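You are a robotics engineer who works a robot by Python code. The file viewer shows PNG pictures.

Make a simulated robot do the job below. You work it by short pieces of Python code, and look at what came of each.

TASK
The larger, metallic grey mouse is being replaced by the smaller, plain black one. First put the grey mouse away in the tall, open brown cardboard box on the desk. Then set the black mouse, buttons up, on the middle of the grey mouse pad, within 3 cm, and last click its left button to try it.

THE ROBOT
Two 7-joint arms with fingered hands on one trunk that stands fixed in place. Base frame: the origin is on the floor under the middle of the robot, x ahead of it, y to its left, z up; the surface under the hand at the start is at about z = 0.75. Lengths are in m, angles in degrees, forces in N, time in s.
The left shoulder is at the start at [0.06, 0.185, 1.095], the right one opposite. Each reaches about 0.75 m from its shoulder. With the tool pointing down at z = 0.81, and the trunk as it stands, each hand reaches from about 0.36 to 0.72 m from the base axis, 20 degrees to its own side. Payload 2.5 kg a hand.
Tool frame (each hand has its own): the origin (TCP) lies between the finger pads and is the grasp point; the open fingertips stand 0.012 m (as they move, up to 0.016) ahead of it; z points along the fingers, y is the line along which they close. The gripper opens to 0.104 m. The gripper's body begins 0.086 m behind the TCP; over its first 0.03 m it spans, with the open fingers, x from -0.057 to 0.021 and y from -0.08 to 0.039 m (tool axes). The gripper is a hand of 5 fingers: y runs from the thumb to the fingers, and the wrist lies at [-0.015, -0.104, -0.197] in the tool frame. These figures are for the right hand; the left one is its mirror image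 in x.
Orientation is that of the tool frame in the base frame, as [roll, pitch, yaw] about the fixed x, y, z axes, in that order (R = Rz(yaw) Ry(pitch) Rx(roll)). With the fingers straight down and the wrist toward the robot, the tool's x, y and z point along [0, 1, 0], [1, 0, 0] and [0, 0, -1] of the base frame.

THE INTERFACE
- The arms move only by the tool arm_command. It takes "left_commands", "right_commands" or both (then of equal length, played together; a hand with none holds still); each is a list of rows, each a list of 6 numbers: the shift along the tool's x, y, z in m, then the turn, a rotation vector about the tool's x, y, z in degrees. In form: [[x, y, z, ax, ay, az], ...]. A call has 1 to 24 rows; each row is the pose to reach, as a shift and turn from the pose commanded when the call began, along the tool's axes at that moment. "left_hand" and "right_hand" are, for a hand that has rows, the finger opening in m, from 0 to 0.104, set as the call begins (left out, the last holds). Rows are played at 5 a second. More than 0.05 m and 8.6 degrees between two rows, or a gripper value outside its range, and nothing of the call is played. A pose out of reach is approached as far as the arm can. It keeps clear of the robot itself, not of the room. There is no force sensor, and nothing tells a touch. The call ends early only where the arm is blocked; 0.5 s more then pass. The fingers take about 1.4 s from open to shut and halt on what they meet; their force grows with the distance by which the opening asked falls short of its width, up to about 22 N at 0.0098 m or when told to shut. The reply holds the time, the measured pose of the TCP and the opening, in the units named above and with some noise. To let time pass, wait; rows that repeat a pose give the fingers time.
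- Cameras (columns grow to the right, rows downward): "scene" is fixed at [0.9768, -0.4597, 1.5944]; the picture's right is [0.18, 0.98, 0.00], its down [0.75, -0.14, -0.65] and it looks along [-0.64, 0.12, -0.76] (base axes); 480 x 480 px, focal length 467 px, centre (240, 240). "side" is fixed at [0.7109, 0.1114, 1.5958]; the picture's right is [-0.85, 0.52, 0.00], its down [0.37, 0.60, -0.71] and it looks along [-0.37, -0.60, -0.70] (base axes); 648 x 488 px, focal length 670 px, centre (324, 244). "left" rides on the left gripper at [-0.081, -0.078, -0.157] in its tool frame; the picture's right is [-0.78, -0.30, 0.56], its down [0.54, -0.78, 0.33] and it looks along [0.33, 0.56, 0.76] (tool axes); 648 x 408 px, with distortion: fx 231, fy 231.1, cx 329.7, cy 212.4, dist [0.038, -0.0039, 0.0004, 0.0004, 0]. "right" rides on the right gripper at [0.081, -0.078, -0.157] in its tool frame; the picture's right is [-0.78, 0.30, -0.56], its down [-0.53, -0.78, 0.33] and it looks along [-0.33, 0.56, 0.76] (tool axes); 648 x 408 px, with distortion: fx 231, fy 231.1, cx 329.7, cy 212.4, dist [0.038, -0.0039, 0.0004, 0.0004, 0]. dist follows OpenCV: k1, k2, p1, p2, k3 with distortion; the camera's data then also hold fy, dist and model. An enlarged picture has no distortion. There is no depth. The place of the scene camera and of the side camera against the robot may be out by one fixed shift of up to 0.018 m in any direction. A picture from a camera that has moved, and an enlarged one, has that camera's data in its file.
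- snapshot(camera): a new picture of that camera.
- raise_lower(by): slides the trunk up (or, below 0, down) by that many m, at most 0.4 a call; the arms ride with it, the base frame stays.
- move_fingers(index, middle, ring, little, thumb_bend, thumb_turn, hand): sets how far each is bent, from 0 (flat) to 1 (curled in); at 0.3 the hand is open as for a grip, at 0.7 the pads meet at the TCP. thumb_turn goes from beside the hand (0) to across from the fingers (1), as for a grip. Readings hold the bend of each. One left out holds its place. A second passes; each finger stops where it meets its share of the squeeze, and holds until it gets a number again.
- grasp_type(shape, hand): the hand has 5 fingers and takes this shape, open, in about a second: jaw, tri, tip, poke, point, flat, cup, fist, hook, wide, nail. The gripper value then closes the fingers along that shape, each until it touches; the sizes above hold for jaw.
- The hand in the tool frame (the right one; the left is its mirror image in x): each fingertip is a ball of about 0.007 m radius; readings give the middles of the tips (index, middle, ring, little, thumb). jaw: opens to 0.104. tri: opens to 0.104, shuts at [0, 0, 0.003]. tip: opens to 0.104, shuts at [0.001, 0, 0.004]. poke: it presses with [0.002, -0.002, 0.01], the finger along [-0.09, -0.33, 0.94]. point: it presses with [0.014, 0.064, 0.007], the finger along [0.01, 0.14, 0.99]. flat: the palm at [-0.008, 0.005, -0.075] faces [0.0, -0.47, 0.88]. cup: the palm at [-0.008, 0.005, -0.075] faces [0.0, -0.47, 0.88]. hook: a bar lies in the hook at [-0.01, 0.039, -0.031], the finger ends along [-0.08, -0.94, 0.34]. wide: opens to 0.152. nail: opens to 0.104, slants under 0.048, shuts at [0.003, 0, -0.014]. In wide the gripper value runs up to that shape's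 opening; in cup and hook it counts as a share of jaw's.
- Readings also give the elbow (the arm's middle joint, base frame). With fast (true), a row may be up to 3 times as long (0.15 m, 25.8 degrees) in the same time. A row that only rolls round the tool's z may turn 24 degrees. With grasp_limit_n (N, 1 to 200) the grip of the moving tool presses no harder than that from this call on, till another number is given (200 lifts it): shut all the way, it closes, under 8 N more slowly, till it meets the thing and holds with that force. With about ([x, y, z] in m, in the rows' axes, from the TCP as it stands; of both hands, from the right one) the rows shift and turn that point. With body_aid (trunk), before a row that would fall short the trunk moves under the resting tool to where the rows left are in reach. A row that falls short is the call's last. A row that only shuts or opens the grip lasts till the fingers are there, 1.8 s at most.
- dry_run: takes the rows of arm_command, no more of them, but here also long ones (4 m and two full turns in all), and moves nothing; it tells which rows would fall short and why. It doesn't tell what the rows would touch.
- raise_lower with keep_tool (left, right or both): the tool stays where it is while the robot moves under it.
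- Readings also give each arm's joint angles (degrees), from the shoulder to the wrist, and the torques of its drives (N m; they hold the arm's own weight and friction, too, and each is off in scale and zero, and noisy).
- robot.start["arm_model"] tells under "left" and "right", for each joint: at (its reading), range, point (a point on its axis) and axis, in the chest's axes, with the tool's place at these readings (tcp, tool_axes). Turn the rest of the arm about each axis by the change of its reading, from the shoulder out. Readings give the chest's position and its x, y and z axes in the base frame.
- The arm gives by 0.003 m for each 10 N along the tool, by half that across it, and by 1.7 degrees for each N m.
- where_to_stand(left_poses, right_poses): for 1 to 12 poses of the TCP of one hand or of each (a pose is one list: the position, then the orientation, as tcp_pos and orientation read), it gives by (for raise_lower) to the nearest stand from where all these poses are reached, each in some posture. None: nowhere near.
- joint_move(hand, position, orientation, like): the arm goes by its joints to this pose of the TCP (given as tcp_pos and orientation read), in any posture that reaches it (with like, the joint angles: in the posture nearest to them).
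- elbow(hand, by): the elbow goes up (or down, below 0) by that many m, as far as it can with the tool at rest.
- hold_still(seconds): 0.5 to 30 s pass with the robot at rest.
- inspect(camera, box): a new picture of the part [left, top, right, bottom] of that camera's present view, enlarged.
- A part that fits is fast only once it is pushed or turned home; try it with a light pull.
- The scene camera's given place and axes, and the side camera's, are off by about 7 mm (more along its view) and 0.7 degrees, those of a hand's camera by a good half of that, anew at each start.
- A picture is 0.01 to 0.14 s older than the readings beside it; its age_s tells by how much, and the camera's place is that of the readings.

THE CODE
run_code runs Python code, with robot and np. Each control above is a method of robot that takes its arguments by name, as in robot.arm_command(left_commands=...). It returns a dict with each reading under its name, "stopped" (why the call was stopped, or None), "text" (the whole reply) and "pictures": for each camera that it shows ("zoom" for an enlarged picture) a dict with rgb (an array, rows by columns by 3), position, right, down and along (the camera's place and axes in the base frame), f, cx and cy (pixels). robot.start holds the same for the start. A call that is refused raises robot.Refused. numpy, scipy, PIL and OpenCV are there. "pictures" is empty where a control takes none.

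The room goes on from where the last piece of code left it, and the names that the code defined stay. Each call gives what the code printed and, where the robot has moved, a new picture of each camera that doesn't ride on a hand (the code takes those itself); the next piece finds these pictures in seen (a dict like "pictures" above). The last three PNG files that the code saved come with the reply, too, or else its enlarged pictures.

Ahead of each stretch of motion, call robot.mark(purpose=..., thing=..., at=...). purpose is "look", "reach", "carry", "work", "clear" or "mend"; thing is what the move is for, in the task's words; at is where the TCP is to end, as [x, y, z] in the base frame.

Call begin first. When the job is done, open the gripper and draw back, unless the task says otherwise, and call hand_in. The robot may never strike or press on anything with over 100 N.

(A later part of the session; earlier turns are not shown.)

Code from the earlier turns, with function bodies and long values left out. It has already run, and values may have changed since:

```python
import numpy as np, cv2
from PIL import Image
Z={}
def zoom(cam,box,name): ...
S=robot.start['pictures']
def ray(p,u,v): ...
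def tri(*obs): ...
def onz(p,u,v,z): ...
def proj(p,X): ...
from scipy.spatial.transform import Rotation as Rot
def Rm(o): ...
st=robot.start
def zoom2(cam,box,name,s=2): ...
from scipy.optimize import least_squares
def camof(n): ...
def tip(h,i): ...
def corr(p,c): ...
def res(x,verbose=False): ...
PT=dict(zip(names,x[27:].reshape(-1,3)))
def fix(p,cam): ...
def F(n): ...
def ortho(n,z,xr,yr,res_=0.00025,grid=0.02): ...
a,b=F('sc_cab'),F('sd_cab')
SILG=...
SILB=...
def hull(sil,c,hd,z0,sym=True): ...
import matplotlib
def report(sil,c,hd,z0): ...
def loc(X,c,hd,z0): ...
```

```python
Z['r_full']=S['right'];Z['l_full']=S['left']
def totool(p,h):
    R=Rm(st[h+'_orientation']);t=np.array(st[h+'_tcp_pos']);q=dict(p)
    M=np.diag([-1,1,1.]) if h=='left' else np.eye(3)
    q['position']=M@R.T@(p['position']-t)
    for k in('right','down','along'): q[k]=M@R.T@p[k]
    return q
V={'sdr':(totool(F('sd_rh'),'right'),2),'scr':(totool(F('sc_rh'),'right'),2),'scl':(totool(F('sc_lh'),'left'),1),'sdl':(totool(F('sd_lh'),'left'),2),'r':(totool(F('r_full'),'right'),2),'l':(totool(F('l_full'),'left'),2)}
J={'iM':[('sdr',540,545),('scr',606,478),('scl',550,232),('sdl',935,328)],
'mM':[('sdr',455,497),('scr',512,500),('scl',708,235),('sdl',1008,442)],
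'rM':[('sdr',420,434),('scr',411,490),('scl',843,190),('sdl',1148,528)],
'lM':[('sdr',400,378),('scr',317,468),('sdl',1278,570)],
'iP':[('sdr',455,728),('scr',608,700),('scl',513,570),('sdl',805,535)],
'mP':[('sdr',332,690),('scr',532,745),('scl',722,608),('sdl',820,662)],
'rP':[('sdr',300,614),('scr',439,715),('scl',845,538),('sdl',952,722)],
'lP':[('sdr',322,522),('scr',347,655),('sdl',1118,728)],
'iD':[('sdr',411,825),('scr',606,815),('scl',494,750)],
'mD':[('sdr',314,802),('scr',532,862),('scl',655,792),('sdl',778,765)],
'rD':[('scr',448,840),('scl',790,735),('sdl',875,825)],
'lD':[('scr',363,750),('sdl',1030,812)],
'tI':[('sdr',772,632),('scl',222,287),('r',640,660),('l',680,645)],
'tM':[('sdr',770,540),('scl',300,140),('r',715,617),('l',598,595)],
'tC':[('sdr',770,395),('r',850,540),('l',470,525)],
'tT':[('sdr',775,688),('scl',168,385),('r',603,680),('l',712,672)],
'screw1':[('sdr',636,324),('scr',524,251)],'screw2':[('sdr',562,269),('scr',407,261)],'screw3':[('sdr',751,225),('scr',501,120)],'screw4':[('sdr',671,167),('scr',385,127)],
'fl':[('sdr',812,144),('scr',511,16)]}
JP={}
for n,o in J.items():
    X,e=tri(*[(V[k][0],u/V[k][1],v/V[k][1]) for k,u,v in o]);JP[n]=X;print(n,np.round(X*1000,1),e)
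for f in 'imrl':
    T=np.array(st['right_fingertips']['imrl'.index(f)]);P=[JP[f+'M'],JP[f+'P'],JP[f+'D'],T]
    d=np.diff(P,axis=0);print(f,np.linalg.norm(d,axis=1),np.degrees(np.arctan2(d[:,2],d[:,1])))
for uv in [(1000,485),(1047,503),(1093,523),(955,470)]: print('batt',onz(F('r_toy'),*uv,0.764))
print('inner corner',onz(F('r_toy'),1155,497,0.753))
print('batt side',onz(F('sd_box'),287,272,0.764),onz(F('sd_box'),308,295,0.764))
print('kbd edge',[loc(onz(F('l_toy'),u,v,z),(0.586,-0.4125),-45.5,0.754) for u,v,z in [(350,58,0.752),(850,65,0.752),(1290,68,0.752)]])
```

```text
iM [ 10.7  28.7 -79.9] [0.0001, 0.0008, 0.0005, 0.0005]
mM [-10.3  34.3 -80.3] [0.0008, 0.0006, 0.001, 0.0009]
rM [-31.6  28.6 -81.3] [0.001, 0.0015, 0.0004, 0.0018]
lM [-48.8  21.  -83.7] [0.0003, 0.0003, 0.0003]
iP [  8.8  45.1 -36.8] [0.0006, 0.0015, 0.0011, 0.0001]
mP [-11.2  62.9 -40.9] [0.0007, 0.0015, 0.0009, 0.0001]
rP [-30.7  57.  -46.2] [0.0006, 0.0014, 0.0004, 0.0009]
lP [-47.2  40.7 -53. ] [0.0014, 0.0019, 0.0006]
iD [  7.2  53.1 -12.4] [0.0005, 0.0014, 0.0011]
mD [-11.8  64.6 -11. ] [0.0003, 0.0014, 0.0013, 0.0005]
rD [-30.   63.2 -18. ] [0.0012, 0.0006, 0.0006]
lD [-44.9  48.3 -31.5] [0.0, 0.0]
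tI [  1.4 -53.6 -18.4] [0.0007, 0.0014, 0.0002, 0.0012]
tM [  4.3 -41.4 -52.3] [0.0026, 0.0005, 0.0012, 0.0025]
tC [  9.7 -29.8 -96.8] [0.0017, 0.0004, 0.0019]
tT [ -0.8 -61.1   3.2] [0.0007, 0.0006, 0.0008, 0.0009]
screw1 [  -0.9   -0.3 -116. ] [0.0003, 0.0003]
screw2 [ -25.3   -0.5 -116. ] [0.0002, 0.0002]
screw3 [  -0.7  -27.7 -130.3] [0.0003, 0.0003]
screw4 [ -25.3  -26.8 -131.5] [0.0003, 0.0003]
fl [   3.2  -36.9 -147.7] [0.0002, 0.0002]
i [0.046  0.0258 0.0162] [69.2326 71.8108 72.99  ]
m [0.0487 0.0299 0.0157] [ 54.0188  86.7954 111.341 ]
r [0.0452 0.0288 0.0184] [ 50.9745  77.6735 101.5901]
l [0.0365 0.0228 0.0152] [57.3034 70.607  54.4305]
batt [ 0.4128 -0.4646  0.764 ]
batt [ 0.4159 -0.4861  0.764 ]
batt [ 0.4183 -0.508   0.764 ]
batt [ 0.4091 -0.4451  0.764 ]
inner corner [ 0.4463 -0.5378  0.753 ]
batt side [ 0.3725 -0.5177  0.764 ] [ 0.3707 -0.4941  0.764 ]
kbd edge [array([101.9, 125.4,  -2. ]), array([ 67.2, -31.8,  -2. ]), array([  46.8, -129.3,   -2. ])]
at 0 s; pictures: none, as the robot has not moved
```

```python
def seg(p,q,r0,r1,n=5):
    t=np.linspace(0,1,n)[:,None];return np.hstack([np.array(p)*(1-t)+np.array(q)*t,r0*(1-t)+r1*t])
def finger(f,ytip):
    T0=np.array(st['right_fingertips']['imrl'.index(f)]);M=JP[f+'M']
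    # rotate the finger about its knuckle, then stretch so that the tip is on its track
    P=np.array([JP[f+'P'],JP[f+'D'],T0]);zt={'i':.004,'m':.004,'r':0.,'l':-0.019+0.007*(0.057-ytip)/0.047}[f]
    if ytip>0.06: zt-= (ytip-0.06)*0.55
    T=np.array([T0[0],ytip,zt]);a0=np.arctan2(T0[2]-M[2],T0[1]-M[1]);a1=np.arctan2(T[2]-M[2],T[1]-M[1])
    R=Rot.from_rotvec([a1-a0,0,0]).as_matrix();s=np.linalg.norm(T-M)/np.linalg.norm(T0-M)
    Q=M+(P-M)@R.T*s;Q[0,1]+=max(0,1-s)*0.12;Q[1,1]+=max(0,1-s)*0.06
    k=0.9 if f=='l' else 1
    return np.vstack([seg(M,Q[0],.0105*k,.0095*k),seg(Q[0],Q[1],.0095*k,.008*k,4),seg(Q[1],T,.008*k,.0072,3)])
def handm(w,ys=None,full=True):
    y=w/2+0.007;ys=ys or {}
    S_=[finger(f,ys.get(f,y)) for f in 'imrl']
    yt=ys.get('t',-y);d=yt+0.059
    tI=JP['tI']+[0,d*0.85,0];tM=JP['tM']+[0,d*0.45,0]
    S_+=[seg(JP['tC'],tM,.018,.013),seg(tM,tI,.011,.0095),seg(tI,[0,yt,.003],.0095,.0075,4)]
    for f,xw in zip('imrl',(0.0,-0.01,-0.02,-0.033)):
        S_.append(seg(JP[f+'M']+[0,-0.005,-0.002],[xw,-0.042,-0.118],.0105 if f=='l' else .0125,.02,7))
    S_.append(seg([-.015,-.05,-.125],[-.015,-.104,-.197],.036,.042))
    if full:
        S_.append(np.array([[.087,-.086,-.169,.027]]));S_.append(seg([.01,-.07,-.16],[.08,-.086,-.169],.008,.008))
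    return np.vstack(S_)
def mousem(L):
    if L=='g':
        A=[-60,-55,-45,-35,-25,-10,0,10,25,35,45,52,55];W=[3,17,29,33.5,34.5,33.5,32,31,30,29,25,15,5];T=[13,21,30.5,36,39,39.7,39,37.5,33,29,24,19,14]
    else:
        A=[-54,-51,-45,-35,-25,-10,0,10,25,35,45,51];W=[3,13,22,27,28.8,28.8,28.5,28,26,23,15,3];T=[12,18,25,32,35,36.5,36,35,31,27,22,17]
    P=[]
    for a in np.linspace(A[0],A[-1],40):
        w=np.interp(a,A,W);t=np.interp(a,A,T)
        for ph in np.linspace(0,np.pi,17):
            P.append([a,w*np.sign(np.cos(ph))*abs(np.cos(ph))**0.8,10+(t-10)*np.sin(ph)**0.8])
        for b in(-1,0,1): P.append([a*0.94,b*w*0.9,0]);P.append([a*0.99,b*w*0.98,5])
    return np.array(P)/1000
MG,MB=mousem('g'),mousem('b')
def Rz(d): return Rot.from_euler('z',d,degrees=True).as_matrix()
def tool(yh,ty=0,tx=0):
    # yh: heading of tool y ; ty>0: index side down ; tx>0: fingers lower than thumb
    R0=Rm([180,0,yh+90]);return R0@Rot.from_euler('x',tx,degrees=True).as_matrix()@Rot.from_euler('y',-ty,degrees=True).as_matrix()
print(tool(0),tool(0,30),tool(0,0,30),sep='\n')
BC=(PT['A']+PT['B']+PT['C']+PT['D'])/4;BH=96.2;BL=0.1587/2;BW=0.0985/2;RIM=0.9017
def boxclear(Sp):
    q=(Sp[:,:3]-BC)@Rz(BH);r=Sp[:,3]
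    dx=np.abs(q[:,0])-(BL-.001);dy=np.abs(q[:,1])-(BW-.001)
    d2=np.where((dx>0)|(dy>0),np.hypot(np.maximum(dx,0),np.maximum(dy,0)),-np.maximum(dx,dy))-.001
    dz=np.maximum(Sp[:,2]-RIM,0)
    return np.hypot(np.maximum(d2,0),dz)+np.minimum(d2,0)*(dz==0)-r, (dx>0)|(dy>0)
def place(Sp,R,t): return np.hstack([Sp[:,:3]@R.T+t,Sp[:,3:4]])
def inboxclear(Sp):
    d,out=boxclear(Sp);bad=out&(Sp[:,2]<RIM)
    return np.where(bad,-d-2*Sp[:,3],d)
from scipy.optimize import minimize
def best(Rg,pg,w,x0,cl=0.005,fixed=None):
    Mt=np.hstack([(MG-pg)@Rg,np.zeros((len(MG),1))]);com=(np.array([-0.005,0,0.017])-pg)@Rg
    Sp=np.vstack([handm(w),Mt])
    def pose(x): return tool(x[3]*100,x[4]*100,x[5]*100),np.array([BC[0],BC[1],0])+x[:3]*0.1
    def con(x):
        R,t=pose(x);P=place(Sp,R,t);return np.append(inboxclear(P)-cl,P[:,2].min()-0.768)*100
    s=minimize(lambda x:(pose(x)[0]@com+pose(x)[1])[2]*10,x0,constraints={'type':'ineq','fun':con},method='SLSQP',options={'maxiter':150})
    R,t=pose(s.x);P=place(Mt,R,t);f=R@(Rg.T@[1,0,0])
    print('ok',s.success,'tcp',t,'ang',s.x[3:]*100,'com z %.3f low %.3f pitch %.0f'%((R@com+t)[2],P[:,2].min(),np.degrees(np.arcsin(-f[2]))),'minc %.4f'%(con(s.x).min()/100+cl))
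for th in(25,35,45):
  for a in(-0.03,-0.015):
    print('reversed',th,a,end=' ');best(tool(-90,-th),np.array([a,0,0.017]),0.074,np.array([0,0,9.3,-.84,.35,0]))
for th in(25,45,55):
    print('plain',th,end=' ');best(tool(90,th),np.array([-0.02,0,0.013]),0.074,np.array([0,0,9.3,-.84,-.2,0]))
print('length',end=' ');best(tool(0,0),np.array([-0.0025,0.002,0.013]),0.121,np.array([0,0,9.0,-.84,0,.4]))
print('length',end=' ');best(tool(0,0),np.array([-0.0025,0.002,0.013]),0.121,np.array([0,0,9.0,-.84,0,.4]),cl=0.003)
```

```text
[[ 0.  1.  0.]
 [ 1. -0. -0.]
 [ 0.  0. -1.]]
[[ 0.     1.    -0.   ]
 [ 0.866 -0.    -0.5  ]
 [-0.5    0.    -0.866]]
[[ 0.     0.866 -0.5  ]
 [ 1.    -0.     0.   ]
 [ 0.    -0.5   -0.866]]
reversed 25 -0.03 ok True tcp [ 0.3775 -0.4657  0.8433] ang [-71.6911  26.9485 -10.9051] com z 0.824 low 0.769 pitch 51 minc 0.0050
reversed 25 -0.015 ok True tcp [ 0.3743 -0.4748  0.9636] ang [18064002.1971 13239748.1123 -5638237.0671] com z 0.963 low 0.929 pitch 6 minc 0.0069
reversed 35 -0.03 ok True tcp [ 0.3777 -0.4662  0.8431] ang [-65.8382  19.4288 -14.2981] com z 0.823 low 0.768 pitch 52 minc 0.0050
reversed 35 -0.015 ok True tcp [ 0.3865 -0.4579  0.8304] ang [-77.1973  15.9757  -9.6878] com z 0.823 low 0.768 pitch 50 minc 0.0050
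reversed 45 -0.03 ok True tcp [ 0.3786 -0.4692  0.8442] ang [-59.85    11.6886 -14.6735] com z 0.824 low 0.768 pitch 54 minc 0.0050
reversed 45 -0.015 ok True tcp [ 0.388  -0.4764  0.8312] ang [-66.6114   9.0952 -14.1541] com z 0.823 low 0.768 pitch 52 minc 0.0050
plain 25 ok True tcp [ 0.398  -0.4635  0.8534] ang [-54.0183 -13.4932 -21.0555] com z 0.848 low 0.799 pitch 36 minc 0.0050
plain 45 ok True tcp [ 0.398  -0.4635  0.8274] ang [-55.369    0.4124 -10.2419] com z 0.820 low 0.768 pitch 44 minc 0.0050
plain 55 ok True tcp [ 0.3891 -0.4709  0.8299] ang [-35.8191   6.3098 -12.8427] com z 0.821 low 0.768 pitch 47 minc 0.0050
length ok False tcp [ 0.3617 -0.4409  0.5548] ang [ 1853.2574 -1492.147  14404.4595] com z 0.556 low 0.522 pitch 4 minc -0.2410
length ok True tcp [ 0.3998 -0.4447  0.8172] ang [-82.4802   0.7615  46.8244] com z 0.822 low 0.769 pitch 47 minc 0.0030
at 0 s; pictures: none, as the robot has not moved
```

```python
def ori(R): return [float(v) for v in Rot.from_matrix(R).as_euler('xyz',degrees=True)]
def P6(t,R): return [float(v) for v in t]+ori(R)
def hv(d): return np.array([np.cos(np.radians(d)),np.sin(np.radians(d)),0])
GC=np.array([0.586,-0.4125,0.754]);GH=-45.5;KC=np.array([0.332,-0.678,0.751]);KH=13.3
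for th in(20,25,30,35,40):
    R=tool(GH-90,-th);t=GC+hv(GH)*-0.025+[0,0,0.017];w=t+R@[-.015,-.104,-.197]
    r=robot.where_to_stand(right_poses=[P6(t,R)]);print('rev',th,w,np.hypot(w[0]-.06,w[1]+.185),r['text'])
for th in(15,25,35,45):
    R=tool(GH+90,th);t=GC+hv(GH)*-0.02+[0,0,0.014];w=t+R@[-.015,-.104,-.197]
    r=robot.where_to_stand(right_poses=[P6(t,R)]);print('plain',th,w,np.hypot(w[0]-.06,w[1]+.185),r['text'])
for z in(0.843,0.99):
    r=robot.where_to_stand(right_poses=[P6([0.378,-0.466,z],tool(-72,24,-10))]);print('box',z,r['text'])
print(r.keys())
```

```text
rev 20 [ 0.5855 -0.2637  0.951 ] 0.5314043564582341 by: None
rev 25 [ 0.5748 -0.2527  0.9432] 0.5192040677801977 by: None
rev 30 [ 0.5645 -0.2423  0.9341] 0.507748950058972 by: None
rev 35 [ 0.5548 -0.2324  0.9238] 0.4971107063460779 by: -0.2
rev 40 [ 0.5458 -0.2233  0.9123] 0.48735000616630536 by: -0.2
plain 15 [ 0.4722 -0.4451  0.9622] 0.48741886247583666 by: -0.1
plain 25 [ 0.449  -0.4214  0.9529] 0.4552023624550408 by: -0.1
plain 35 [ 0.4272 -0.3993  0.938 ] 0.4251739767233242 by: -0.1
plain 45 [ 0.4076 -0.3793  0.9179] 0.3982390071994999 by: -0.1
box 0.843 by: 0.0
box 0.99 by: 0.0
dict_keys(['stopped', 'text', 'by', 'pictures'])
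at 0 s; pictures: scene, side
```

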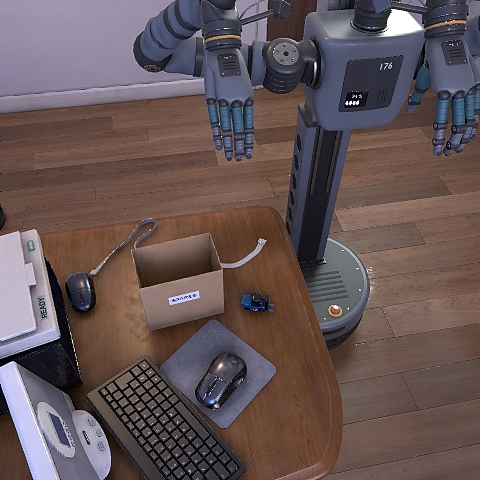

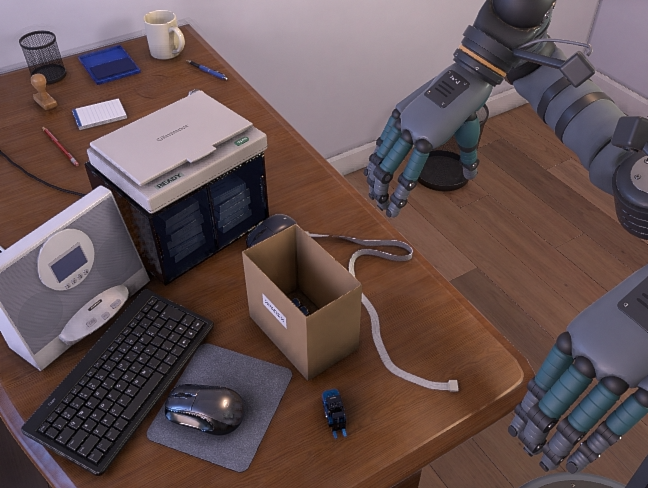

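```python
AM=st['arm_model']['right'];Q0=np.array(AM['at']);PTS=np.array(AM['point']);AX=np.array(AM['axis']);AX/=np.linalg.norm(AX,axis=1)[:,None];RNG=np.array(AM['range'])
CH=np.array(st['chest position']);CA=np.array(st['chest axes']).T
def fk(q,by=0):
    R=np.eye(3);t=np.zeros(3);pts=[]
    for i in range(7):
        pts.append(R@PTS[i]+t)
        Ri=Rot.from_rotvec(AX[i]*np.radians(q[i]-Q0[i])).as_matrix();ti=PTS[i]-Ri@PTS[i]
        t=R@ti+t;R=R@Ri
    W=lambda p:CH+[0,0,by]+CA@p
    return W(R@np.array(AM['tcp'])+t),CA@R@np.array(AM['tool_axes']).T,np.array([W(p) for p in pts])
print(fk(Q0)[0],st['right_tcp_pos'])
def ik(t,R,by,q0,wreg=1e-4):
    def f(q):
        p,Rr,_=fk(q,by);return np.concatenate([(p-t)*10,Rot.from_matrix(Rr@R.T).as_rotvec(),(q-q0)*wreg])
    s=least_squares(f,np.clip(q0,RNG[:,0]+2.1,RNG[:,1]-2.1),bounds=(RNG[:,0]+2,RNG[:,1]-2));return s.x,np.linalg.norm(s.fun[:6])
def path(keys,step=0.04,ang=7.5):
    out=[]
    for (t0,R0),(t1,R1) in zip(keys[:-1],keys[1:]):
        t0=np.array(t0);t1=np.array(t1);rv=Rot.from_matrix(R0.T@R1).as_rotvec()
        n=int(np.ceil(max(np.linalg.norm(t1-t0)/step,np.degrees(np.linalg.norm(rv))/ang,1)))
        for k in range(1,n+1): out.append((t0+(t1-t0)*k/n,R0@Rot.from_rotvec(rv*k/n).as_matrix()))
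    return out
def follow(ps,by,q,show=4):
    for i,(t,R) in enumerate(ps):
        q,e=ik(t,R,by,q)
        if i%show==0 or i==len(ps)-1 or e>0.01: print(i,t,np.round(q),'err %.3f'%e,'elbow',fk(q,by)[2][3])
    return q
t0=np.array(st['right_tcp_pos']);R0=Rm(st['right_orientation'])
for th,dl in((28,10),(32,8)):
    Rg=tool(GH-90+dl,-th);tg=GC+hv(GH)*-0.018+[0,0,0.021]
    for by in(-0.12,-0.17):
        print(th,dl,by)
        q=follow(path([(t0+[0,0,by],R0),(tg+[0,0,0.07],Rg),(tg,Rg)]),by,Q0,8)
        print(robot.where_to_stand(right_poses=[P6(tg,Rg)])['text'])
```

```text
[ 0.2889 -0.3227  1.1048] [0.2909, -0.3239, 1.1058]
28 10 -0.12
0 [ 0.3075 -0.3284  0.9775] [ 58. 101.  -9. 124. 101. -95.  38.] err 0.000 elbow [ 0.0307 -0.4514  1.0158]
8 [ 0.4405 -0.364   0.9113] [-13. 125.  19. 119.  73. -78. 117.] err 0.000 elbow [ 0.1139 -0.4024  1.1272]
15 [ 0.5568 -0.3952  0.8533] [-64. 145.  50.  67.  76. -94. 151.] err 0.021 elbow [ 0.2729 -0.3278  1.0634]
16 [ 0.5734 -0.3997  0.845 ] [-64. 145.  48.  65.  79. -89. 156.] err 0.138 elbow [ 0.2729 -0.3282  1.0627]
17 [ 0.5734 -0.3997  0.81  ] [-64. 145.  41.  69.  82. -81. 161.] err 0.175 elbow [ 0.2728 -0.3296  1.0607]
18 [ 0.5734 -0.3997  0.775 ] [-64. 145.  35.  72.  84. -73. 165.] err 0.230 elbow [ 0.2725 -0.3311  1.059 ]
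by: -0.1
28 10 -0.17
0 [ 0.3075 -0.3284  0.9305] [ 56. 101.  -7. 124. 102. -96.  38.] err 0.000 elbow [ 0.0326 -0.4514  0.9667]
8 [ 0.4405 -0.364   0.8877] [ -9. 128.  19. 117.  79. -78. 113.] err 0.000 elbow [ 0.1063 -0.3933  1.0915]
16 [ 0.5734 -0.3997  0.845 ] [-64. 145.  58.  60.  73. -98. 150.] err 0.118 elbow [ 0.2728 -0.3265  1.0158]
17 [ 0.5734 -0.3997  0.81  ] [-64. 145.  51.  64.  78. -92. 155.] err 0.129 elbow [ 0.2729 -0.3277  1.0135]
18 [ 0.5734 -0.3997  0.775 ] [-64. 145.  44.  67.  81. -85. 159.] err 0.157 elbow [ 0.2729 -0.329   1.0115]
by: -0.1
32 8 -0.12
0 [ 0.3066 -0.3281  0.978 ] [ 59. 101. -10. 124. 102. -95.  38.] err 0.000 elbow [ 0.0285 -0.4511  1.016 ]
8 [ 0.4321 -0.3618  0.9154] [ -8. 121.  18. 123.  70. -79. 115.] err 0.000 elbow [ 0.1005 -0.413   1.1154]
16 [ 0.5577 -0.3955  0.8528] [-64. 145.  50.  69.  74. -94. 157.] err 0.026 elbow [ 0.2729 -0.3279  1.0631]
17 [ 0.5734 -0.3997  0.845 ] [-64. 145.  48.  67.  77. -89. 162.] err 0.138 elbow [ 0.2729 -0.3283  1.0625]
18 [ 0.5734 -0.3997  0.81  ] [-64. 145.  41.  71.  80. -81. 167.] err 0.178 elbow [ 0.2728 -0.3297  1.0607]
19 [ 0.5734 -0.3997  0.775 ] [-64. 145.  34.  74.  82. -73. 170.] err 0.237 elbow [ 0.2724 -0.3312  1.059 ]
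by: -0.1
32 8 -0.17
0 [ 0.3066 -0.3281  0.9308] [ 58. 101.  -8. 124. 102. -95.  38.] err 0.000 elbow [ 0.0313 -0.4514  0.9661]
8 [ 0.4321 -0.3618  0.8904] [ -5. 125.  18. 121.  75. -79. 112.] err 0.000 elbow [ 0.0935 -0.4044  1.0799]
16 [ 0.5577 -0.3955  0.85  ] [ -64.  145.   59.   65.   70. -102.  150.] err 0.003 elbow [ 0.2727 -0.3263  1.0161]
17 [ 0.5734 -0.3997  0.845 ] [-64. 145.  58.  63.  72. -98. 155.] err 0.112 elbow [ 0.2728 -0.3266  1.0156]
18 [ 0.5734 -0.3997  0.81  ] [-64. 145.  50.  66.  76. -92. 160.] err 0.126 elbow [ 0.2729 -0.3278  1.0134]
19 [ 0.5734 -0.3997  0.775 ] [-64. 145.  44.  69.  79. -85. 165.] err 0.159 elbow [ 0.2728 -0.3291  1.0114]
by: -0.1
at 0 s; pictures: scene, side
```

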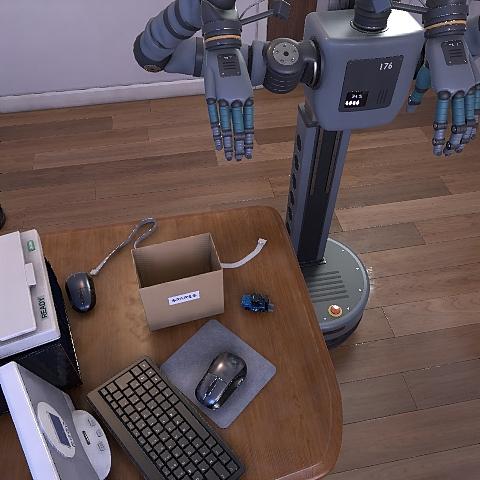

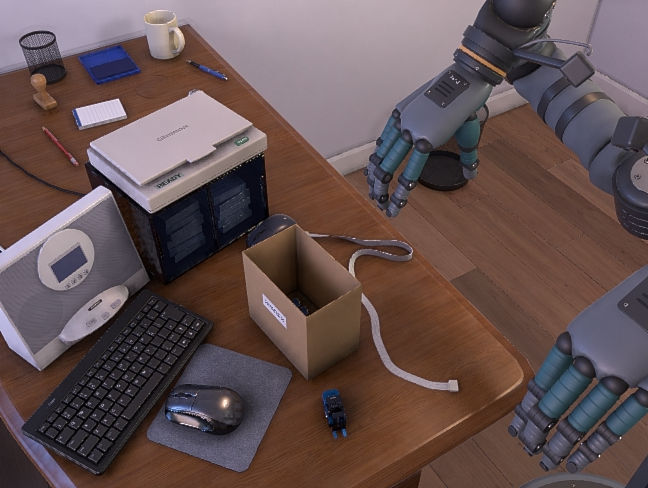

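```python
def rows(ps,t0,R0): return [[float(v) for v in np.concatenate([R0.T@(t-t0),np.degrees(Rot.from_matrix(R0.T@R).as_rotvec())])] for t,R in ps]
def allik(t,R,by,n=30):
    rng=np.random.default_rng(0);out=[]
    for k in range(n):
        q,e=ik(t,R,by,rng.uniform(RNG[:,0],RNG[:,1]),1e-5)
        if e<0.003: out.append(q)
    out.sort(key=lambda q:q[0])
    for q in out[::2]: print('  ',np.round(q),'elbow',fk(q,by)[2][3])
Rg=tool(GH-80,-28);tg=GC+hv(GH)*-0.018+[0,0,0.021]
allik(tg,Rg,-0.13)
print('box');allik(np.array([0.383,-0.463,0.99]),tool(-72,24,-10),0)
for by in(-0.10,-0.13,-0.17):
    ps=path([(t0+[0,0,by],R0),(tg+[0,0,0.07],Rg),(tg,Rg)])
    r=robot.dry_run(right_commands=rows(ps,t0+[0,0,by],R0));print(by,len(ps),r['text'])
```

```text
[  63.   12.   -7.   50.  -35. -107.  116.] elbow [ 0.3055 -0.2388  0.8616]
   [ 65.  18. -23.  50. 162. 110. -58.] elbow [ 0.3024 -0.2637  0.8707]
   [  66.   21.  -28.   50.  -12. -110.  125.] elbow [ 0.3015 -0.2718  0.8757]
   [  75.   29.  -58.   50. -162.  110.  -42.] elbow [ 0.2989 -0.3018  0.9093]
   [  78.   30.  -66.   50. -155.  109.  -39.] elbow [ 0.2987 -0.3066  0.9199]
   [  82.  -16.   78.   50. -118.  -72.  108.] elbow [ 0.3238 -0.1301  0.9333]
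   [ 98. -14. 116.  50.  23.  61. -60.] elbow [ 0.3255 -0.137   0.9919]
   [ 106.   24. -140.   50.  -92.   86.  -24.] elbow [ 0.3061 -0.2856  1.019 ]
box
   [ -49.  117.   49.   99.   62. -113.   87.] elbow [ 0.172 -0.419  1.174]
   [ -39.  123.   33.   99.   70. -106.   90.] elbow [ 0.1712 -0.4064  1.2049]
   [-28. 145.   4.  99. -90.  81. -85.] elbow [ 0.1828 -0.3393  1.2804]
   [-28. 145.   4.  99.  90. -81.  95.] elbow [ 0.1828 -0.3393  1.2804]
   [ 125.  -21.  122.   99.    8.   34. -143.] elbow [ 0.279  -0.1047  1.2322]
   [ 129.  -18.  128.   99.   -4.   34. -134.] elbow [ 0.2714 -0.1168  1.2494]
   [ 131.   63. -131.   99. -118.  113.  -93.] elbow [ 0.172  -0.4189  1.1741]
   [140.  -7. 145.  99. 142. -40.  72.] elbow [ 0.2461 -0.1652  1.2902]
   [ 140.   -7.  145.   99.  -39.   40. -107.] elbow [ 0.2455 -0.1664  1.2909]
-0.1 19 every row is in reach
right fingertips at the last pose, as now bent (base frame): [[0.544, -0.451, 0.875], [0.532, -0.443, 0.866], [0.518, -0.433, 0.862], [0.501, -0.419, 0.872], [0.608, -0.352, 0.873]]
-0.13 19 every row is in reach
right fingertips at the last pose, as now bent (base frame): [[0.544, -0.451, 0.905], [0.532, -0.443, 0.896], [0.518, -0.433, 0.892], [0.501, -0.419, 0.902], [0.608, -0.352, 0.903]]
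-0.17 19 every row is in reach
right fingertips at the last pose, as now bent (base frame): [[0.544, -0.45, 0.945], [0.532, -0.443, 0.936], [0.518, -0.433, 0.932], [0.501, -0.418, 0.942], [0.608, -0.352, 0.943]]
at 0 s; pictures: scene, side
```

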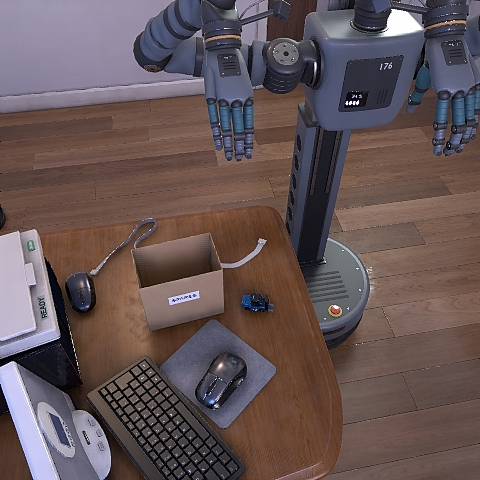

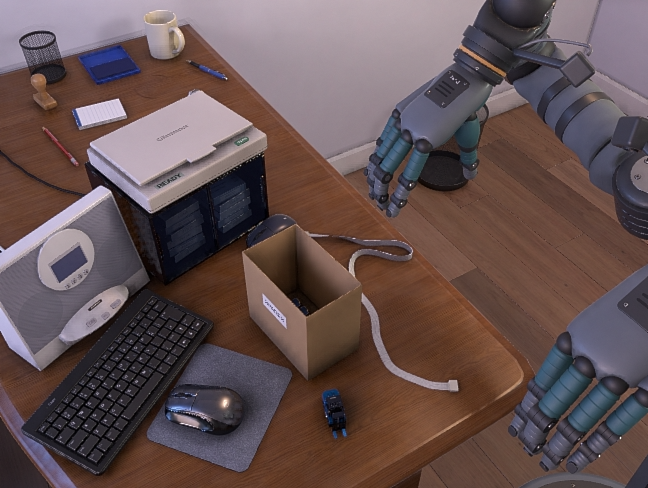

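```python
def bestcl(Rg,pg,w,low=0.769,x0=None,H=None,verbose=True):
    Mt=np.hstack([(MG-pg)@Rg,np.zeros((len(MG),1))]);H=handm(w) if H is None else H
    Sp=np.vstack([H,Mt])
    def pose(x):
        R=tool(x[2]*100,x[3]*100,x[4]*100);z=low-(Mt[:,:3]@R.T)[:,2].min()
        return R,np.array([BC[0]+x[0]*.1,BC[1]+x[1]*.1,z])
    def con(x):
        R,t=pose(x);return (inboxclear(place(Sp,R,t))-x[5]*.01)*100
    x0=np.array([-0.05,0,-.8,.25,0,0]) if x0 is None else x0
    s=minimize(lambda x:-x[5],x0,constraints={'type':'ineq','fun':con},method='SLSQP',bounds=[(-.4,.4),(-.5,.5),(-1.2,-.4),(-.1,.6),(-.3,.4),(-3,3)],options={'maxiter':150})
    R,t=pose(s.x);f=R@(Rg.T@[1,0,0]);l=R@(Rg.T@[0,1,0])
    if verbose: print(s.success,'tcp',t,'ang',np.round(s.x[2:5]*100,1),'pitch %.0f head %.0f roll %.0f'%(np.degrees(np.arcsin(-f[2])),np.degrees(np.arctan2(f[1],f[0])),np.degrees(np.arcsin(l[2]))),'clear %.1f'%(s.x[5]*10))
    return t,R
for th,dl,tx in((25,10,-4),(30,10,-5),(30,5,-5),(35,5,-7),(35,10,-7)):
  for a in(-0.026,-0.018):
    for low in(0.769,0.78):
        print(th,dl,tx,a,low,end=' ');bestcl(tool(-90+dl,-th,tx),np.array([a,0,0.020]),0.072,low)
```

```text
25 10 -4 -0.026 0.769 True tcp [ 0.3813 -0.4647  0.839 ] ang [-76.4  23.   -6.2] pitch 46 head -8 roll -11 clear 3.5
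25 10 -4 -0.026 0.78 True tcp [ 0.3829 -0.4646  0.852 ] ang [-78.2  26.4  -6.2] pitch 49 head -11 roll -11 clear 5.7
25 10 -4 -0.018 0.769 True tcp [ 0.3857 -0.4643  0.8319] ang [-81.7  18.9  -0.4] pitch 44 head -6 roll -4 clear 1.9
25 10 -4 -0.018 0.78 True tcp [ 0.3868 -0.4641  0.8451] ang [-83.   22.2   2.7] pitch 48 head -5 roll -2 clear 3.9
30 10 -5 -0.026 0.769 True tcp [ 0.3828 -0.4646  0.8408] ang [-74.6  22.1  -8.6] pitch 49 head -10 roll -13 clear 5.6
30 10 -5 -0.026 0.78 True tcp [ 0.384  -0.4644  0.8527] ang [-75.6  24.8 -11.1] pitch 50 head -16 roll -16 clear 7.3
30 10 -5 -0.018 0.769 True tcp [ 0.3868 -0.4641  0.8334] ang [-79.7  17.6  -5.1] pitch 46 head -10 roll -9 clear 3.7
30 10 -5 -0.018 0.78 True tcp [ 0.3878 -0.464   0.8461] ang [-80.6  20.4  -3.6] pitch 49 head -10 roll -8 clear 5.6
30 5 -5 -0.026 0.769 True tcp [ 0.3829 -0.4646  0.8415] ang [-74.6  22.7 -11.4] pitch 50 head -7 roll -12 clear 5.7
30 5 -5 -0.026 0.78 True tcp [ 0.384  -0.4644  0.8537] ang [-75.7  25.1 -11.5] pitch 52 head -10 roll -13 clear 7.4
30 5 -5 -0.018 0.769 True tcp [ 0.3868 -0.4641  0.834 ] ang [-79.9  17.8  -4.4] pitch 47 head -2 roll -5 clear 3.7
30 5 -5 -0.018 0.78 True tcp [ 0.3878 -0.464   0.8466] ang [-80.9  20.6  -3.1] pitch 50 head -2 roll -4 clear 5.5
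35 5 -7 -0.026 0.769 True tcp [ 0.384  -0.4645  0.8429] ang [-72.3  20.8 -12.6] pitch 52 head -8 roll -13 clear 7.4
35 5 -7 -0.026 0.78 True tcp [ 0.3852 -0.4664  0.8543] ang [-73.   23.8 -16.1] pitch 53 head -15 roll -17 clear 8.9
35 5 -7 -0.018 0.769 True tcp [ 0.388  -0.464   0.8357] ang [-77.6  16.7  -8.2] pitch 50 head -6 roll -8 clear 5.8
35 5 -7 -0.018 0.78 True tcp [ 0.3888 -0.4639  0.8478] ang [-78.2  19.2  -8.3] pitch 52 head -8 roll -8 clear 7.4
35 10 -7 -0.026 0.769 True tcp [ 0.3841 -0.467   0.8416] ang [-72.1  20.9 -13.6] pitch 50 head -16 roll -18 clear 7.3
35 10 -7 -0.026 0.78 True tcp [ 0.385  -0.4659  0.853 ] ang [-72.8  23.4 -16. ] pitch 50 head -22 roll -21 clear 8.7
35 10 -7 -0.018 0.769 True tcp [ 0.3879 -0.464   0.835 ] ang [-77.5  16.3  -7.1] pitch 49 head -12 roll -10 clear 5.8
35 10 -7 -0.018 0.78 True tcp [ 0.3887 -0.4639  0.8469] ang [-78.   19.   -8.4] pitch 51 head -15 roll -12 clear 7.5
at 0 s; pictures: none, as the robot has not moved
```

```python
Rg=tool(GH-83,-34,-6);tg=GC+hv(GH)*-0.024+[0,0,0.0195]
Rgl=Rz(-GH)@Rg;pgl=np.array([-0.024,0,0.0195])
tb,Rb=bestcl(Rgl,pgl,0.074,0.772)
for w in (0.09,0.068):
    H=place(handm(w),Rg,tg);print(w,'lowest',(H[:,2]-H[:,3]).min()-0.754,'box',boxclear(H)[0].min())
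for by in(-0.04,-0.07,-0.10,-0.13):
    keys=[(tg+[0,0,0.07],Rg),(tg,Rg),(tg+[0,0,0.10],Rg),(np.array([0.50,-0.42,0.98]),tool(-100,-5,-8)),(tb+[0,0,0.145],Rb),(tb,Rb)]
    r=robot.dry_run(right_commands=rows(keys,t0+[0,0,by],R0));print(by,r['text'])
```

```text
True tcp [ 0.3846 -0.4648  0.843 ] ang [-73.9  21.3 -14.2] pitch 50 head -14 roll -16 clear 7.1
0.09 lowest 0.0019413998408094324 box 0.05223511576967911
0.068 lowest 0.0007915867448652358 box 0.053599197398630206
-0.04 every row is in reach
right fingertips at the last pose, as now bent (base frame): [[0.404, -0.518, 0.893], [0.388, -0.523, 0.898], [0.374, -0.524, 0.907], [0.365, -0.519, 0.929], [0.367, -0.41, 0.867]]
-0.07 every row is in reach
right fingertips at the last pose, as now bent (base frame): [[0.404, -0.518, 0.923], [0.388, -0.523, 0.928], [0.374, -0.524, 0.937], [0.365, -0.519, 0.959], [0.367, -0.41, 0.897]]
-0.1 every row is in reach
right fingertips at the last pose, as now bent (base frame): [[0.404, -0.518, 0.953], [0.388, -0.522, 0.958], [0.374, -0.524, 0.967], [0.365, -0.519, 0.989], [0.367, -0.41, 0.927]]
-0.13 every row is in reach
right fingertips at the last pose, as now bent (base frame): [[0.404, -0.518, 0.983], [0.388, -0.522, 0.988], [0.374, -0.524, 0.997], [0.365, -0.519, 1.019], [0.367, -0.41, 0.957]]
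at 0 s; pictures: scene, side
```

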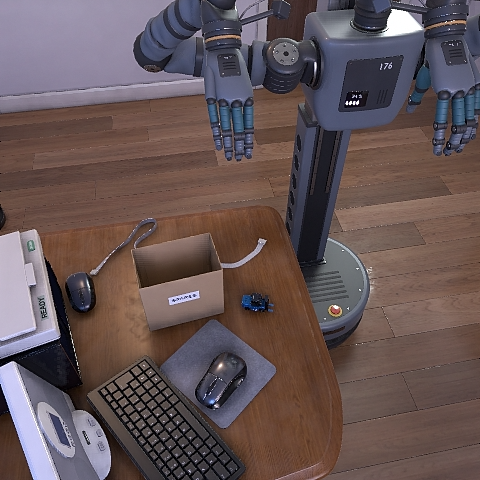

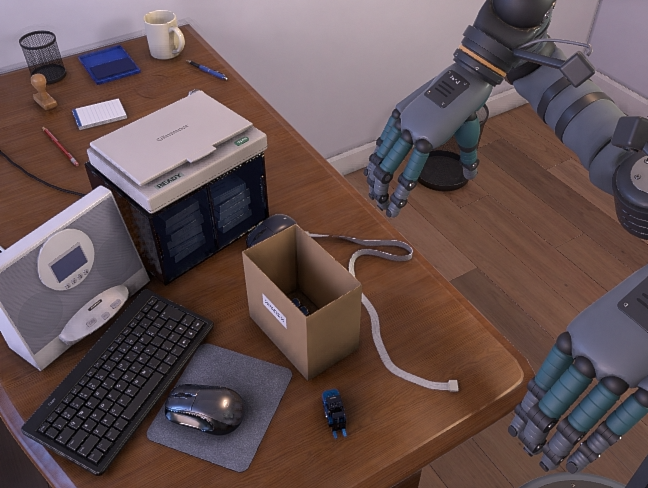

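```python
from scipy.interpolate import PchipInterpolator
from scipy.spatial.transform import RotationSpline
def smooth(keys,n=None,step=0.042,ang=7.8,ease=0.35):
    T=np.array([k[0] for k in keys],float);Rs=Rot.from_matrix(np.array([k[1] for k in keys]))
    d=[max(np.linalg.norm(T[i+1]-T[i])/step,np.degrees((Rs[i].inv()*Rs[i+1]).magnitude())/ang,1e-3) for i in range(len(T)-1)]
    s=np.concatenate([[0],np.cumsum(d)]);fp=PchipInterpolator(s,T);fr=RotationSpline(s,Rs)
    for m in ([n] if n else range(max(2,int(s[-1])),25)):
        u=np.arange(m+1)/m;u=(1-ease)*u+ease*(3*u*u-2*u**3);ss=u*s[-1];P=fp(ss);Q=fr(ss)
        ms=np.linalg.norm(np.diff(P,axis=0),axis=1).max();ma=np.degrees((Q[:-1].inv()*Q[1:]).magnitude()).max()
        if ms<=step*1.1 and ma<=min(8.45,ang*1.1): break
    print('rows',m,'max step %.3f %.1f'%(ms,ma))
    return [(P[i],Q[i].as_matrix()) for i in range(1,m+1)]
CUR={'t':t0.copy(),'R':R0.copy()};LAST={}
def show(r):
    LAST['r']=r
    print('stopped',r['stopped'],'clock',r['clock'],'tcp',r['right_tcp_pos'],r['right_orientation'],'w',r['right_grip_width'],'q',r['right_joint angles'],'elbow',r['right_elbow'],'chest',r['chest position'])
    print(' tips',r['right_fingertips'],'bend',r['right_bend'],'tq',r['right_joint torques'])
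    print(' err mm',np.round((np.array(r['right_tcp_pos'])-CUR['t'])*1000,1),'deg',np.round(np.degrees(Rot.from_matrix(Rm(r['right_orientation'])@CUR['R'].T).as_rotvec()),2))
def go(ps,hand=None,**kw):
    rw=rows(ps,CUR['t'],CUR['R'])
    if hand is not None: kw['right_hand']=hand
    r=robot.arm_command(right_commands=rw,**kw);CUR['t'],CUR['R']=np.array(ps[-1][0]),ps[-1][1];show(r);return r
def dry(ps): print(robot.dry_run(right_commands=rows(ps,CUR['t'],CUR['R']))['text'])
BY=-0.09
tpre=tg+[0,0,0.06]
ps=smooth([(t0+[0,0,BY],R0),(np.array([0.47,-0.35,0.985]),tool(-85,-20,-3)),(np.array([0.555,-0.388,0.90]),tool(-122,-32,-6)),(tpre,Rg)])
print([round(boxclear(place(handm(0.1),R,t))[0].min(),3) for t,R in ps])
print(robot.dry_run(right_commands=rows(ps,t0+[0,0,BY],R0))['text'])
```

```text
rows 21 max step 0.028 8.4
[np.float64(0.111), np.float64(0.11), np.float64(0.108), np.float64(0.106), np.float64(0.103), np.float64(0.099), np.float64(0.096), np.float64(0.092), np.float64(0.088), np.float64(0.084), np.float64(0.079), np.float64(0.074), np.float64(0.07), np.float64(0.064), np.float64(0.058), np.float64(0.047), np.float64(0.04), np.float64(0.041), np.float64(0.042), np.float64(0.048), np.float64(0.052)]
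right hand would fall short: row 19, 20, 21 (row 19: joint 1, 2 at its end (1 is at the shoulder); short by 0.016 m and 3.0 degrees; another posture of the arm reaches the last pose; with body_aid the robot looks for a place from which the rows are in reach)
right fingertips at the last pose, as now bent (base frame): [[0.538, -0.444, 0.93], [0.526, -0.438, 0.92], [0.513, -0.428, 0.914], [0.496, -0.411, 0.921], [0.606, -0.35, 0.916]]
at 0 s; pictures: scene, side
```

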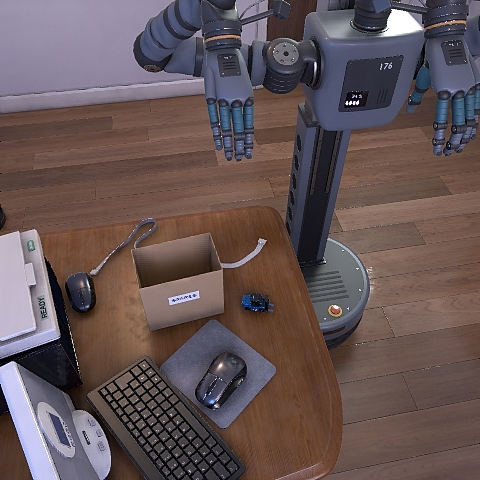

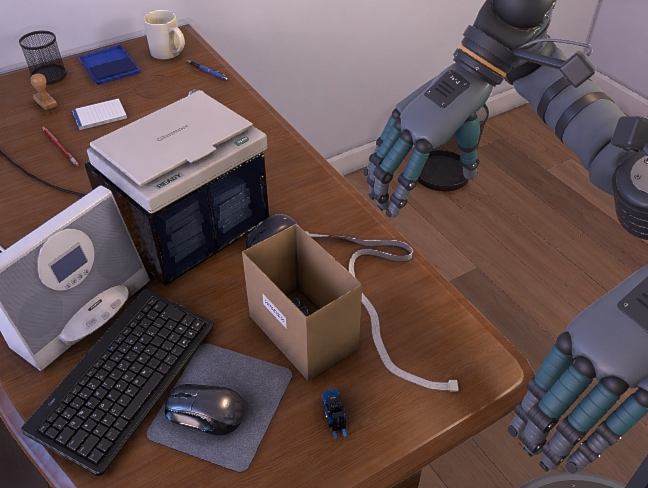

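```python
def frac(Ra,Rb_,f): return Ra@Rot.from_rotvec(Rot.from_matrix(Ra.T@Rb_).as_rotvec()*f).as_matrix()
for BY in(-0.06,-0.09,-0.12):
  for via,f in (((0.47,-0.35,0.975),0.35),((0.47,-0.35,0.975),0.5),((0.47,-0.31,0.96),0.5),((0.45,-0.29,0.93),0.5)):
    keys=[(t0+[0,0,BY],R0),(np.array(via),frac(R0,Rg,f)),(tpre,Rg)]
    ps=smooth(keys)
    print(BY,via,f,'clear %.3f'%min(boxclear(place(handm(0.1),R,t))[0].min() for t,R in ps),robot.dry_run(right_commands=rows(ps+[(tg,Rg)],t0+[0,0,BY],R0))['text'].split('\n')[0][:150])
BY=-0.09
qg,e=ik(tpre,Rg,BY,np.array([85,30,-66,50,25,-108,140.]));print(qg,e,fk(qg,BY)[2][3])
for u in np.linspace(0,1,11):
    t,R,_=fk(Q0+(qg-Q0)*u,BY);print(t,round(boxclear(place(handm(0.1),R,t))[0].min(),3))
```

```text
rows 18 max step 0.033 8.4
-0.06 (0.47, -0.35, 0.975) 0.35 clear 0.044 every row is in reach
rows 18 max step 0.024 8.4
-0.06 (0.47, -0.35, 0.975) 0.5 clear 0.034 every row is in reach
rows 18 max step 0.024 8.4
-0.06 (0.47, -0.31, 0.96) 0.5 clear 0.035 every row is in reach
rows 18 max step 0.024 8.4
-0.06 (0.45, -0.29, 0.93) 0.5 clear 0.021 every row is in reach
rows 18 max step 0.031 8.4
-0.09 (0.47, -0.35, 0.975) 0.35 clear 0.045 every row is in reach
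rows 18 max step 0.023 8.4
-0.09 (0.47, -0.35, 0.975) 0.5 clear 0.035 every row is in reach
rows 18 max step 0.023 8.4
-0.09 (0.47, -0.31, 0.96) 0.5 clear 0.036 every row is in reach
rows 18 max step 0.023 8.4
-0.09 (0.45, -0.29, 0.93) 0.5 clear 0.022 every row is in reach
rows 18 max step 0.031 8.4
-0.12 (0.47, -0.35, 0.975) 0.35 clear 0.047 every row is in reach
rows 18 max step 0.023 8.4
-0.12 (0.47, -0.35, 0.975) 0.5 clear 0.036 every row is in reach
rows 18 max step 0.023 8.4
-0.12 (0.47, -0.31, 0.96) 0.5 clear 0.037 every row is in reach
rows 18 max step 0.023 8.4
-0.12 (0.45, -0.29, 0.93) 0.5 clear 0.023 every row is in reach
[  79.2406   28.7481  -72.0423   51.8839   22.9428 -113.      146.5321] 1.3455506371249233e-05 [ 0.3033 -0.2988  0.9642]
[ 0.2889 -0.3227  1.0148] 0.112
[ 0.3288 -0.3398  1.0057] 0.09
[ 0.3697 -0.3549  0.9871] 0.063
[ 0.4096 -0.3666  0.9602] 0.027
[ 0.4463 -0.3746  0.9273] 0.001
[ 0.4782 -0.3796  0.892 ] -0.004
[ 0.5043 -0.3833  0.8587] 0.001
[ 0.525  -0.3869  0.8321] 0.011
[ 0.5416 -0.3911  0.8167] 0.026
[ 0.556  -0.3949  0.8163] 0.04
[ 0.5692 -0.3954  0.8335] 0.052
at 0 s; pictures: scene, side
```

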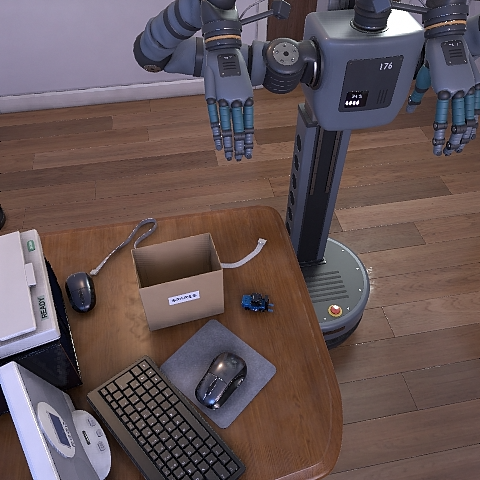

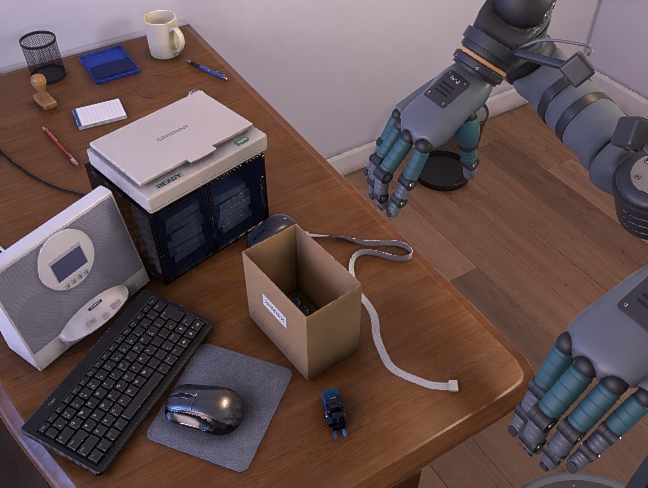

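```python
BY=-0.09
robot.mark(purpose='reach',thing='grey mouse',at=[float(v) for v in tg])
r=robot.raise_lower(by=BY);CUR['t']=t0+[0,0,BY];show(r)
ps=smooth([(CUR['t'],CUR['R']),(np.array([0.47,-0.35,0.975]),frac(R0,Rg,0.35)),(tpre,Rg)])
d=robot.dry_run(right_commands=rows(ps+[(tg,Rg)],CUR['t'],CUR['R']))['text'];print(d)
if d.startswith('every row'):
    r=go(ps,hand=0.092)
    p=robot.snapshot(camera='right')['pictures']['right'];Z['r_pre']=p
    Image.fromarray(p['rgb']).resize((1296,816),Image.LANCZOS).save('r_pre.png')
```

```text
stopped None clock 1.7 tcp [0.2896, -0.3245, 1.0154] [-179.9, -0.2, 90.0] w 0.104 q [60.5, 101.1, -8.1, 122.9, 107.2, -97.4, 31.0] elbow [0.0222, -0.4528, 1.0456] chest [0.002, -0.0025, 1.0052]
 tips [[0.006, 0.0578, 0.003], [-0.0116, 0.0589, 0.0036], [-0.0284, 0.0595, -0.0001], [-0.0436, 0.0571, -0.0192], [0.0005, -0.0587, 0.0022]] bend [0.3, 0.3, 0.3, 0.3, 0.3, 0.97] tq [4.19, 4.21, 3.73, -1.81, -0.67, 0.75, 0.02]
 err mm [-1.3 -0.6 -0.4] deg [0. 0. 0.]
rows 18 max step 0.031 8.4
every row is in reach
right fingertips at the last pose, as now bent (base frame): [[0.538, -0.445, 0.78], [0.526, -0.438, 0.77], [0.513, -0.428, 0.764], [0.496, -0.412, 0.771], [0.606, -0.35, 0.766]]
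stopped None clock 8.5 tcp [0.5686, -0.3958, 0.8327] [172.5, -33.6, -34.4] w 0.091 q [91.6, 30.6, -100.4, 54.3, 48.5, -107.5, 157.0] elbow [0.3008, -0.3031, 1.0059] chest [0.0038, -0.0008, 1.0047]
 tips [[0.0061, 0.0529, 0.0041], [-0.0116, 0.0531, 0.0036], [-0.027, 0.0536, 0.0005], [-0.0426, 0.0534, -0.0177], [0.0001, -0.0541, 0.0025]] bend [0.35, 0.34, 0.34, 0.35, 0.35, 0.98] tq [18.25, -0.78, 3.53, -1.26, -1.18, -0.49, -0.1]
 err mm [-0.6 -0.4 -0.8] deg [-0.08  0.28 -0.09]
at 8 s; pictures: scene, side, r_pre.png
```

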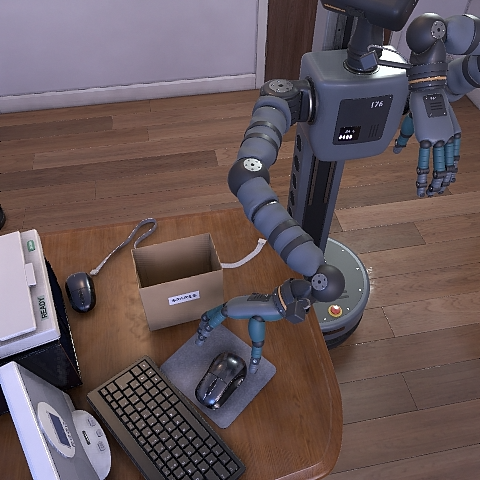

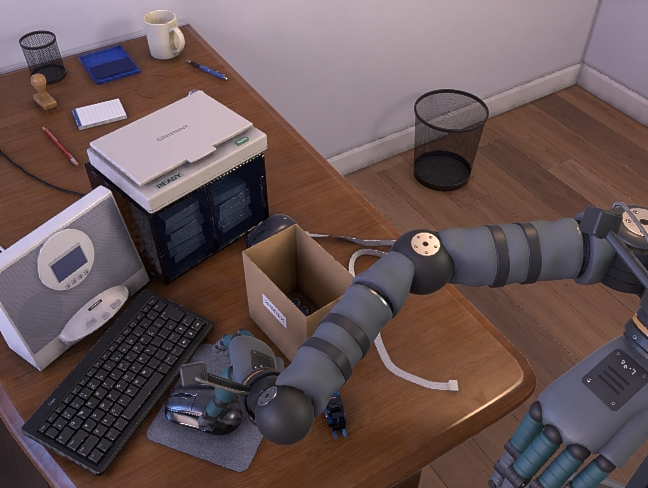

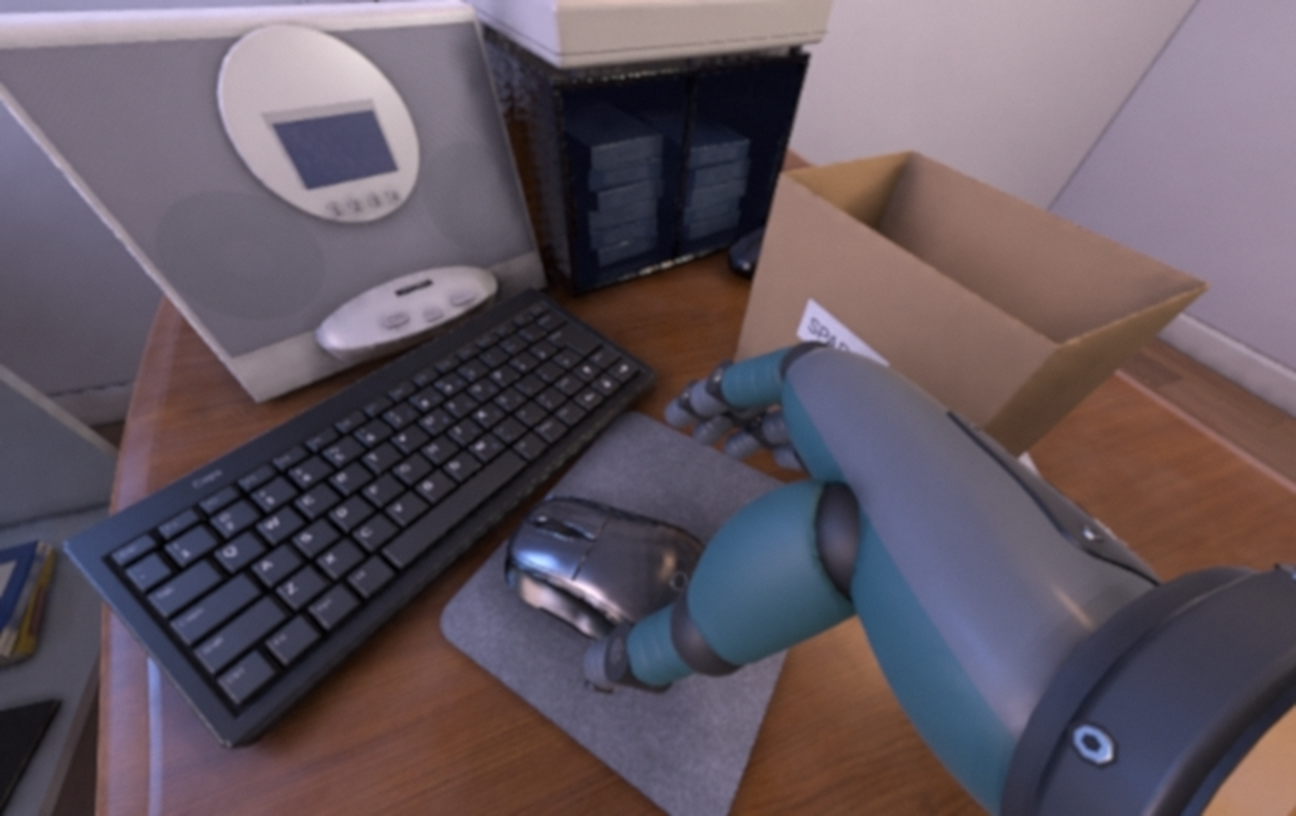

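```python
def overlay(n,pts=(),sph=None,s=1,gamma=0.8,name=None):
    p=F(n);im=(255*(p['rgb']/255.)**gamma).astype('u1')
    if s!=1: im=cv2.resize(im,None,fx=s,fy=s,interpolation=cv2.INTER_CUBIC)
    for X in pts:
        uv=proj(p,X)*s
        if np.abs(uv).max()<5000: cv2.circle(im,tuple(np.round(uv).astype(int)),2,(0,255,0),-1)
    if sph is not None:
        for q in sph:
            uv=proj(p,q[:3])*s;r=q[3]*p['f']*s/((q[:3]-p['position'])@p['along'])
            if np.abs(uv).max()<5000 and r>0: cv2.circle(im,tuple(np.round(uv).astype(int)),int(r),(255,255,0),1)
    Image.fromarray(im).save((name or n)+'.png')
def tipsw(r=None):
    r=r or LAST['r'];return place(np.hstack([np.array(r['right_fingertips']),np.full((5,1),.007)]),Rm(r['right_orientation']),np.array(r['right_tcp_pos']))
overlay('r_pre',[PT[k] for k in ['A','B','C','D','logoG','seamGmid','seamGL','seamGR']],tipsw(),2)
zoom2('scene',[180,285,300,420],'sc_pre');overlay('sc_pre',[PT['logoG']],tipsw())
zoom2('right',[335,95,400,150],'r_blkfront');overlay('r_blkfront',[PT['frontB']],gamma=0.55)
p=F('r_pre')
for k,uv in dict(A=(913,152),B=(1207,285),C=(1060,346),D=(781,172)).items():
    o,d=ray(p,uv[0]/2,uv[1]/2);e=(o+d*((PT[k]-o)@d))-PT[k];print(k,e*1000)
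```

```text
A [-2.5135  2.8765 -0.0933]
B [-0.63    2.2126  0.0432]
C [-1.0945  2.3361  0.4425]
D [-1.4968  0.8996  0.4648]
at 8 s; pictures: r_pre.png, sc_pre.png, r_blkfront.png
```

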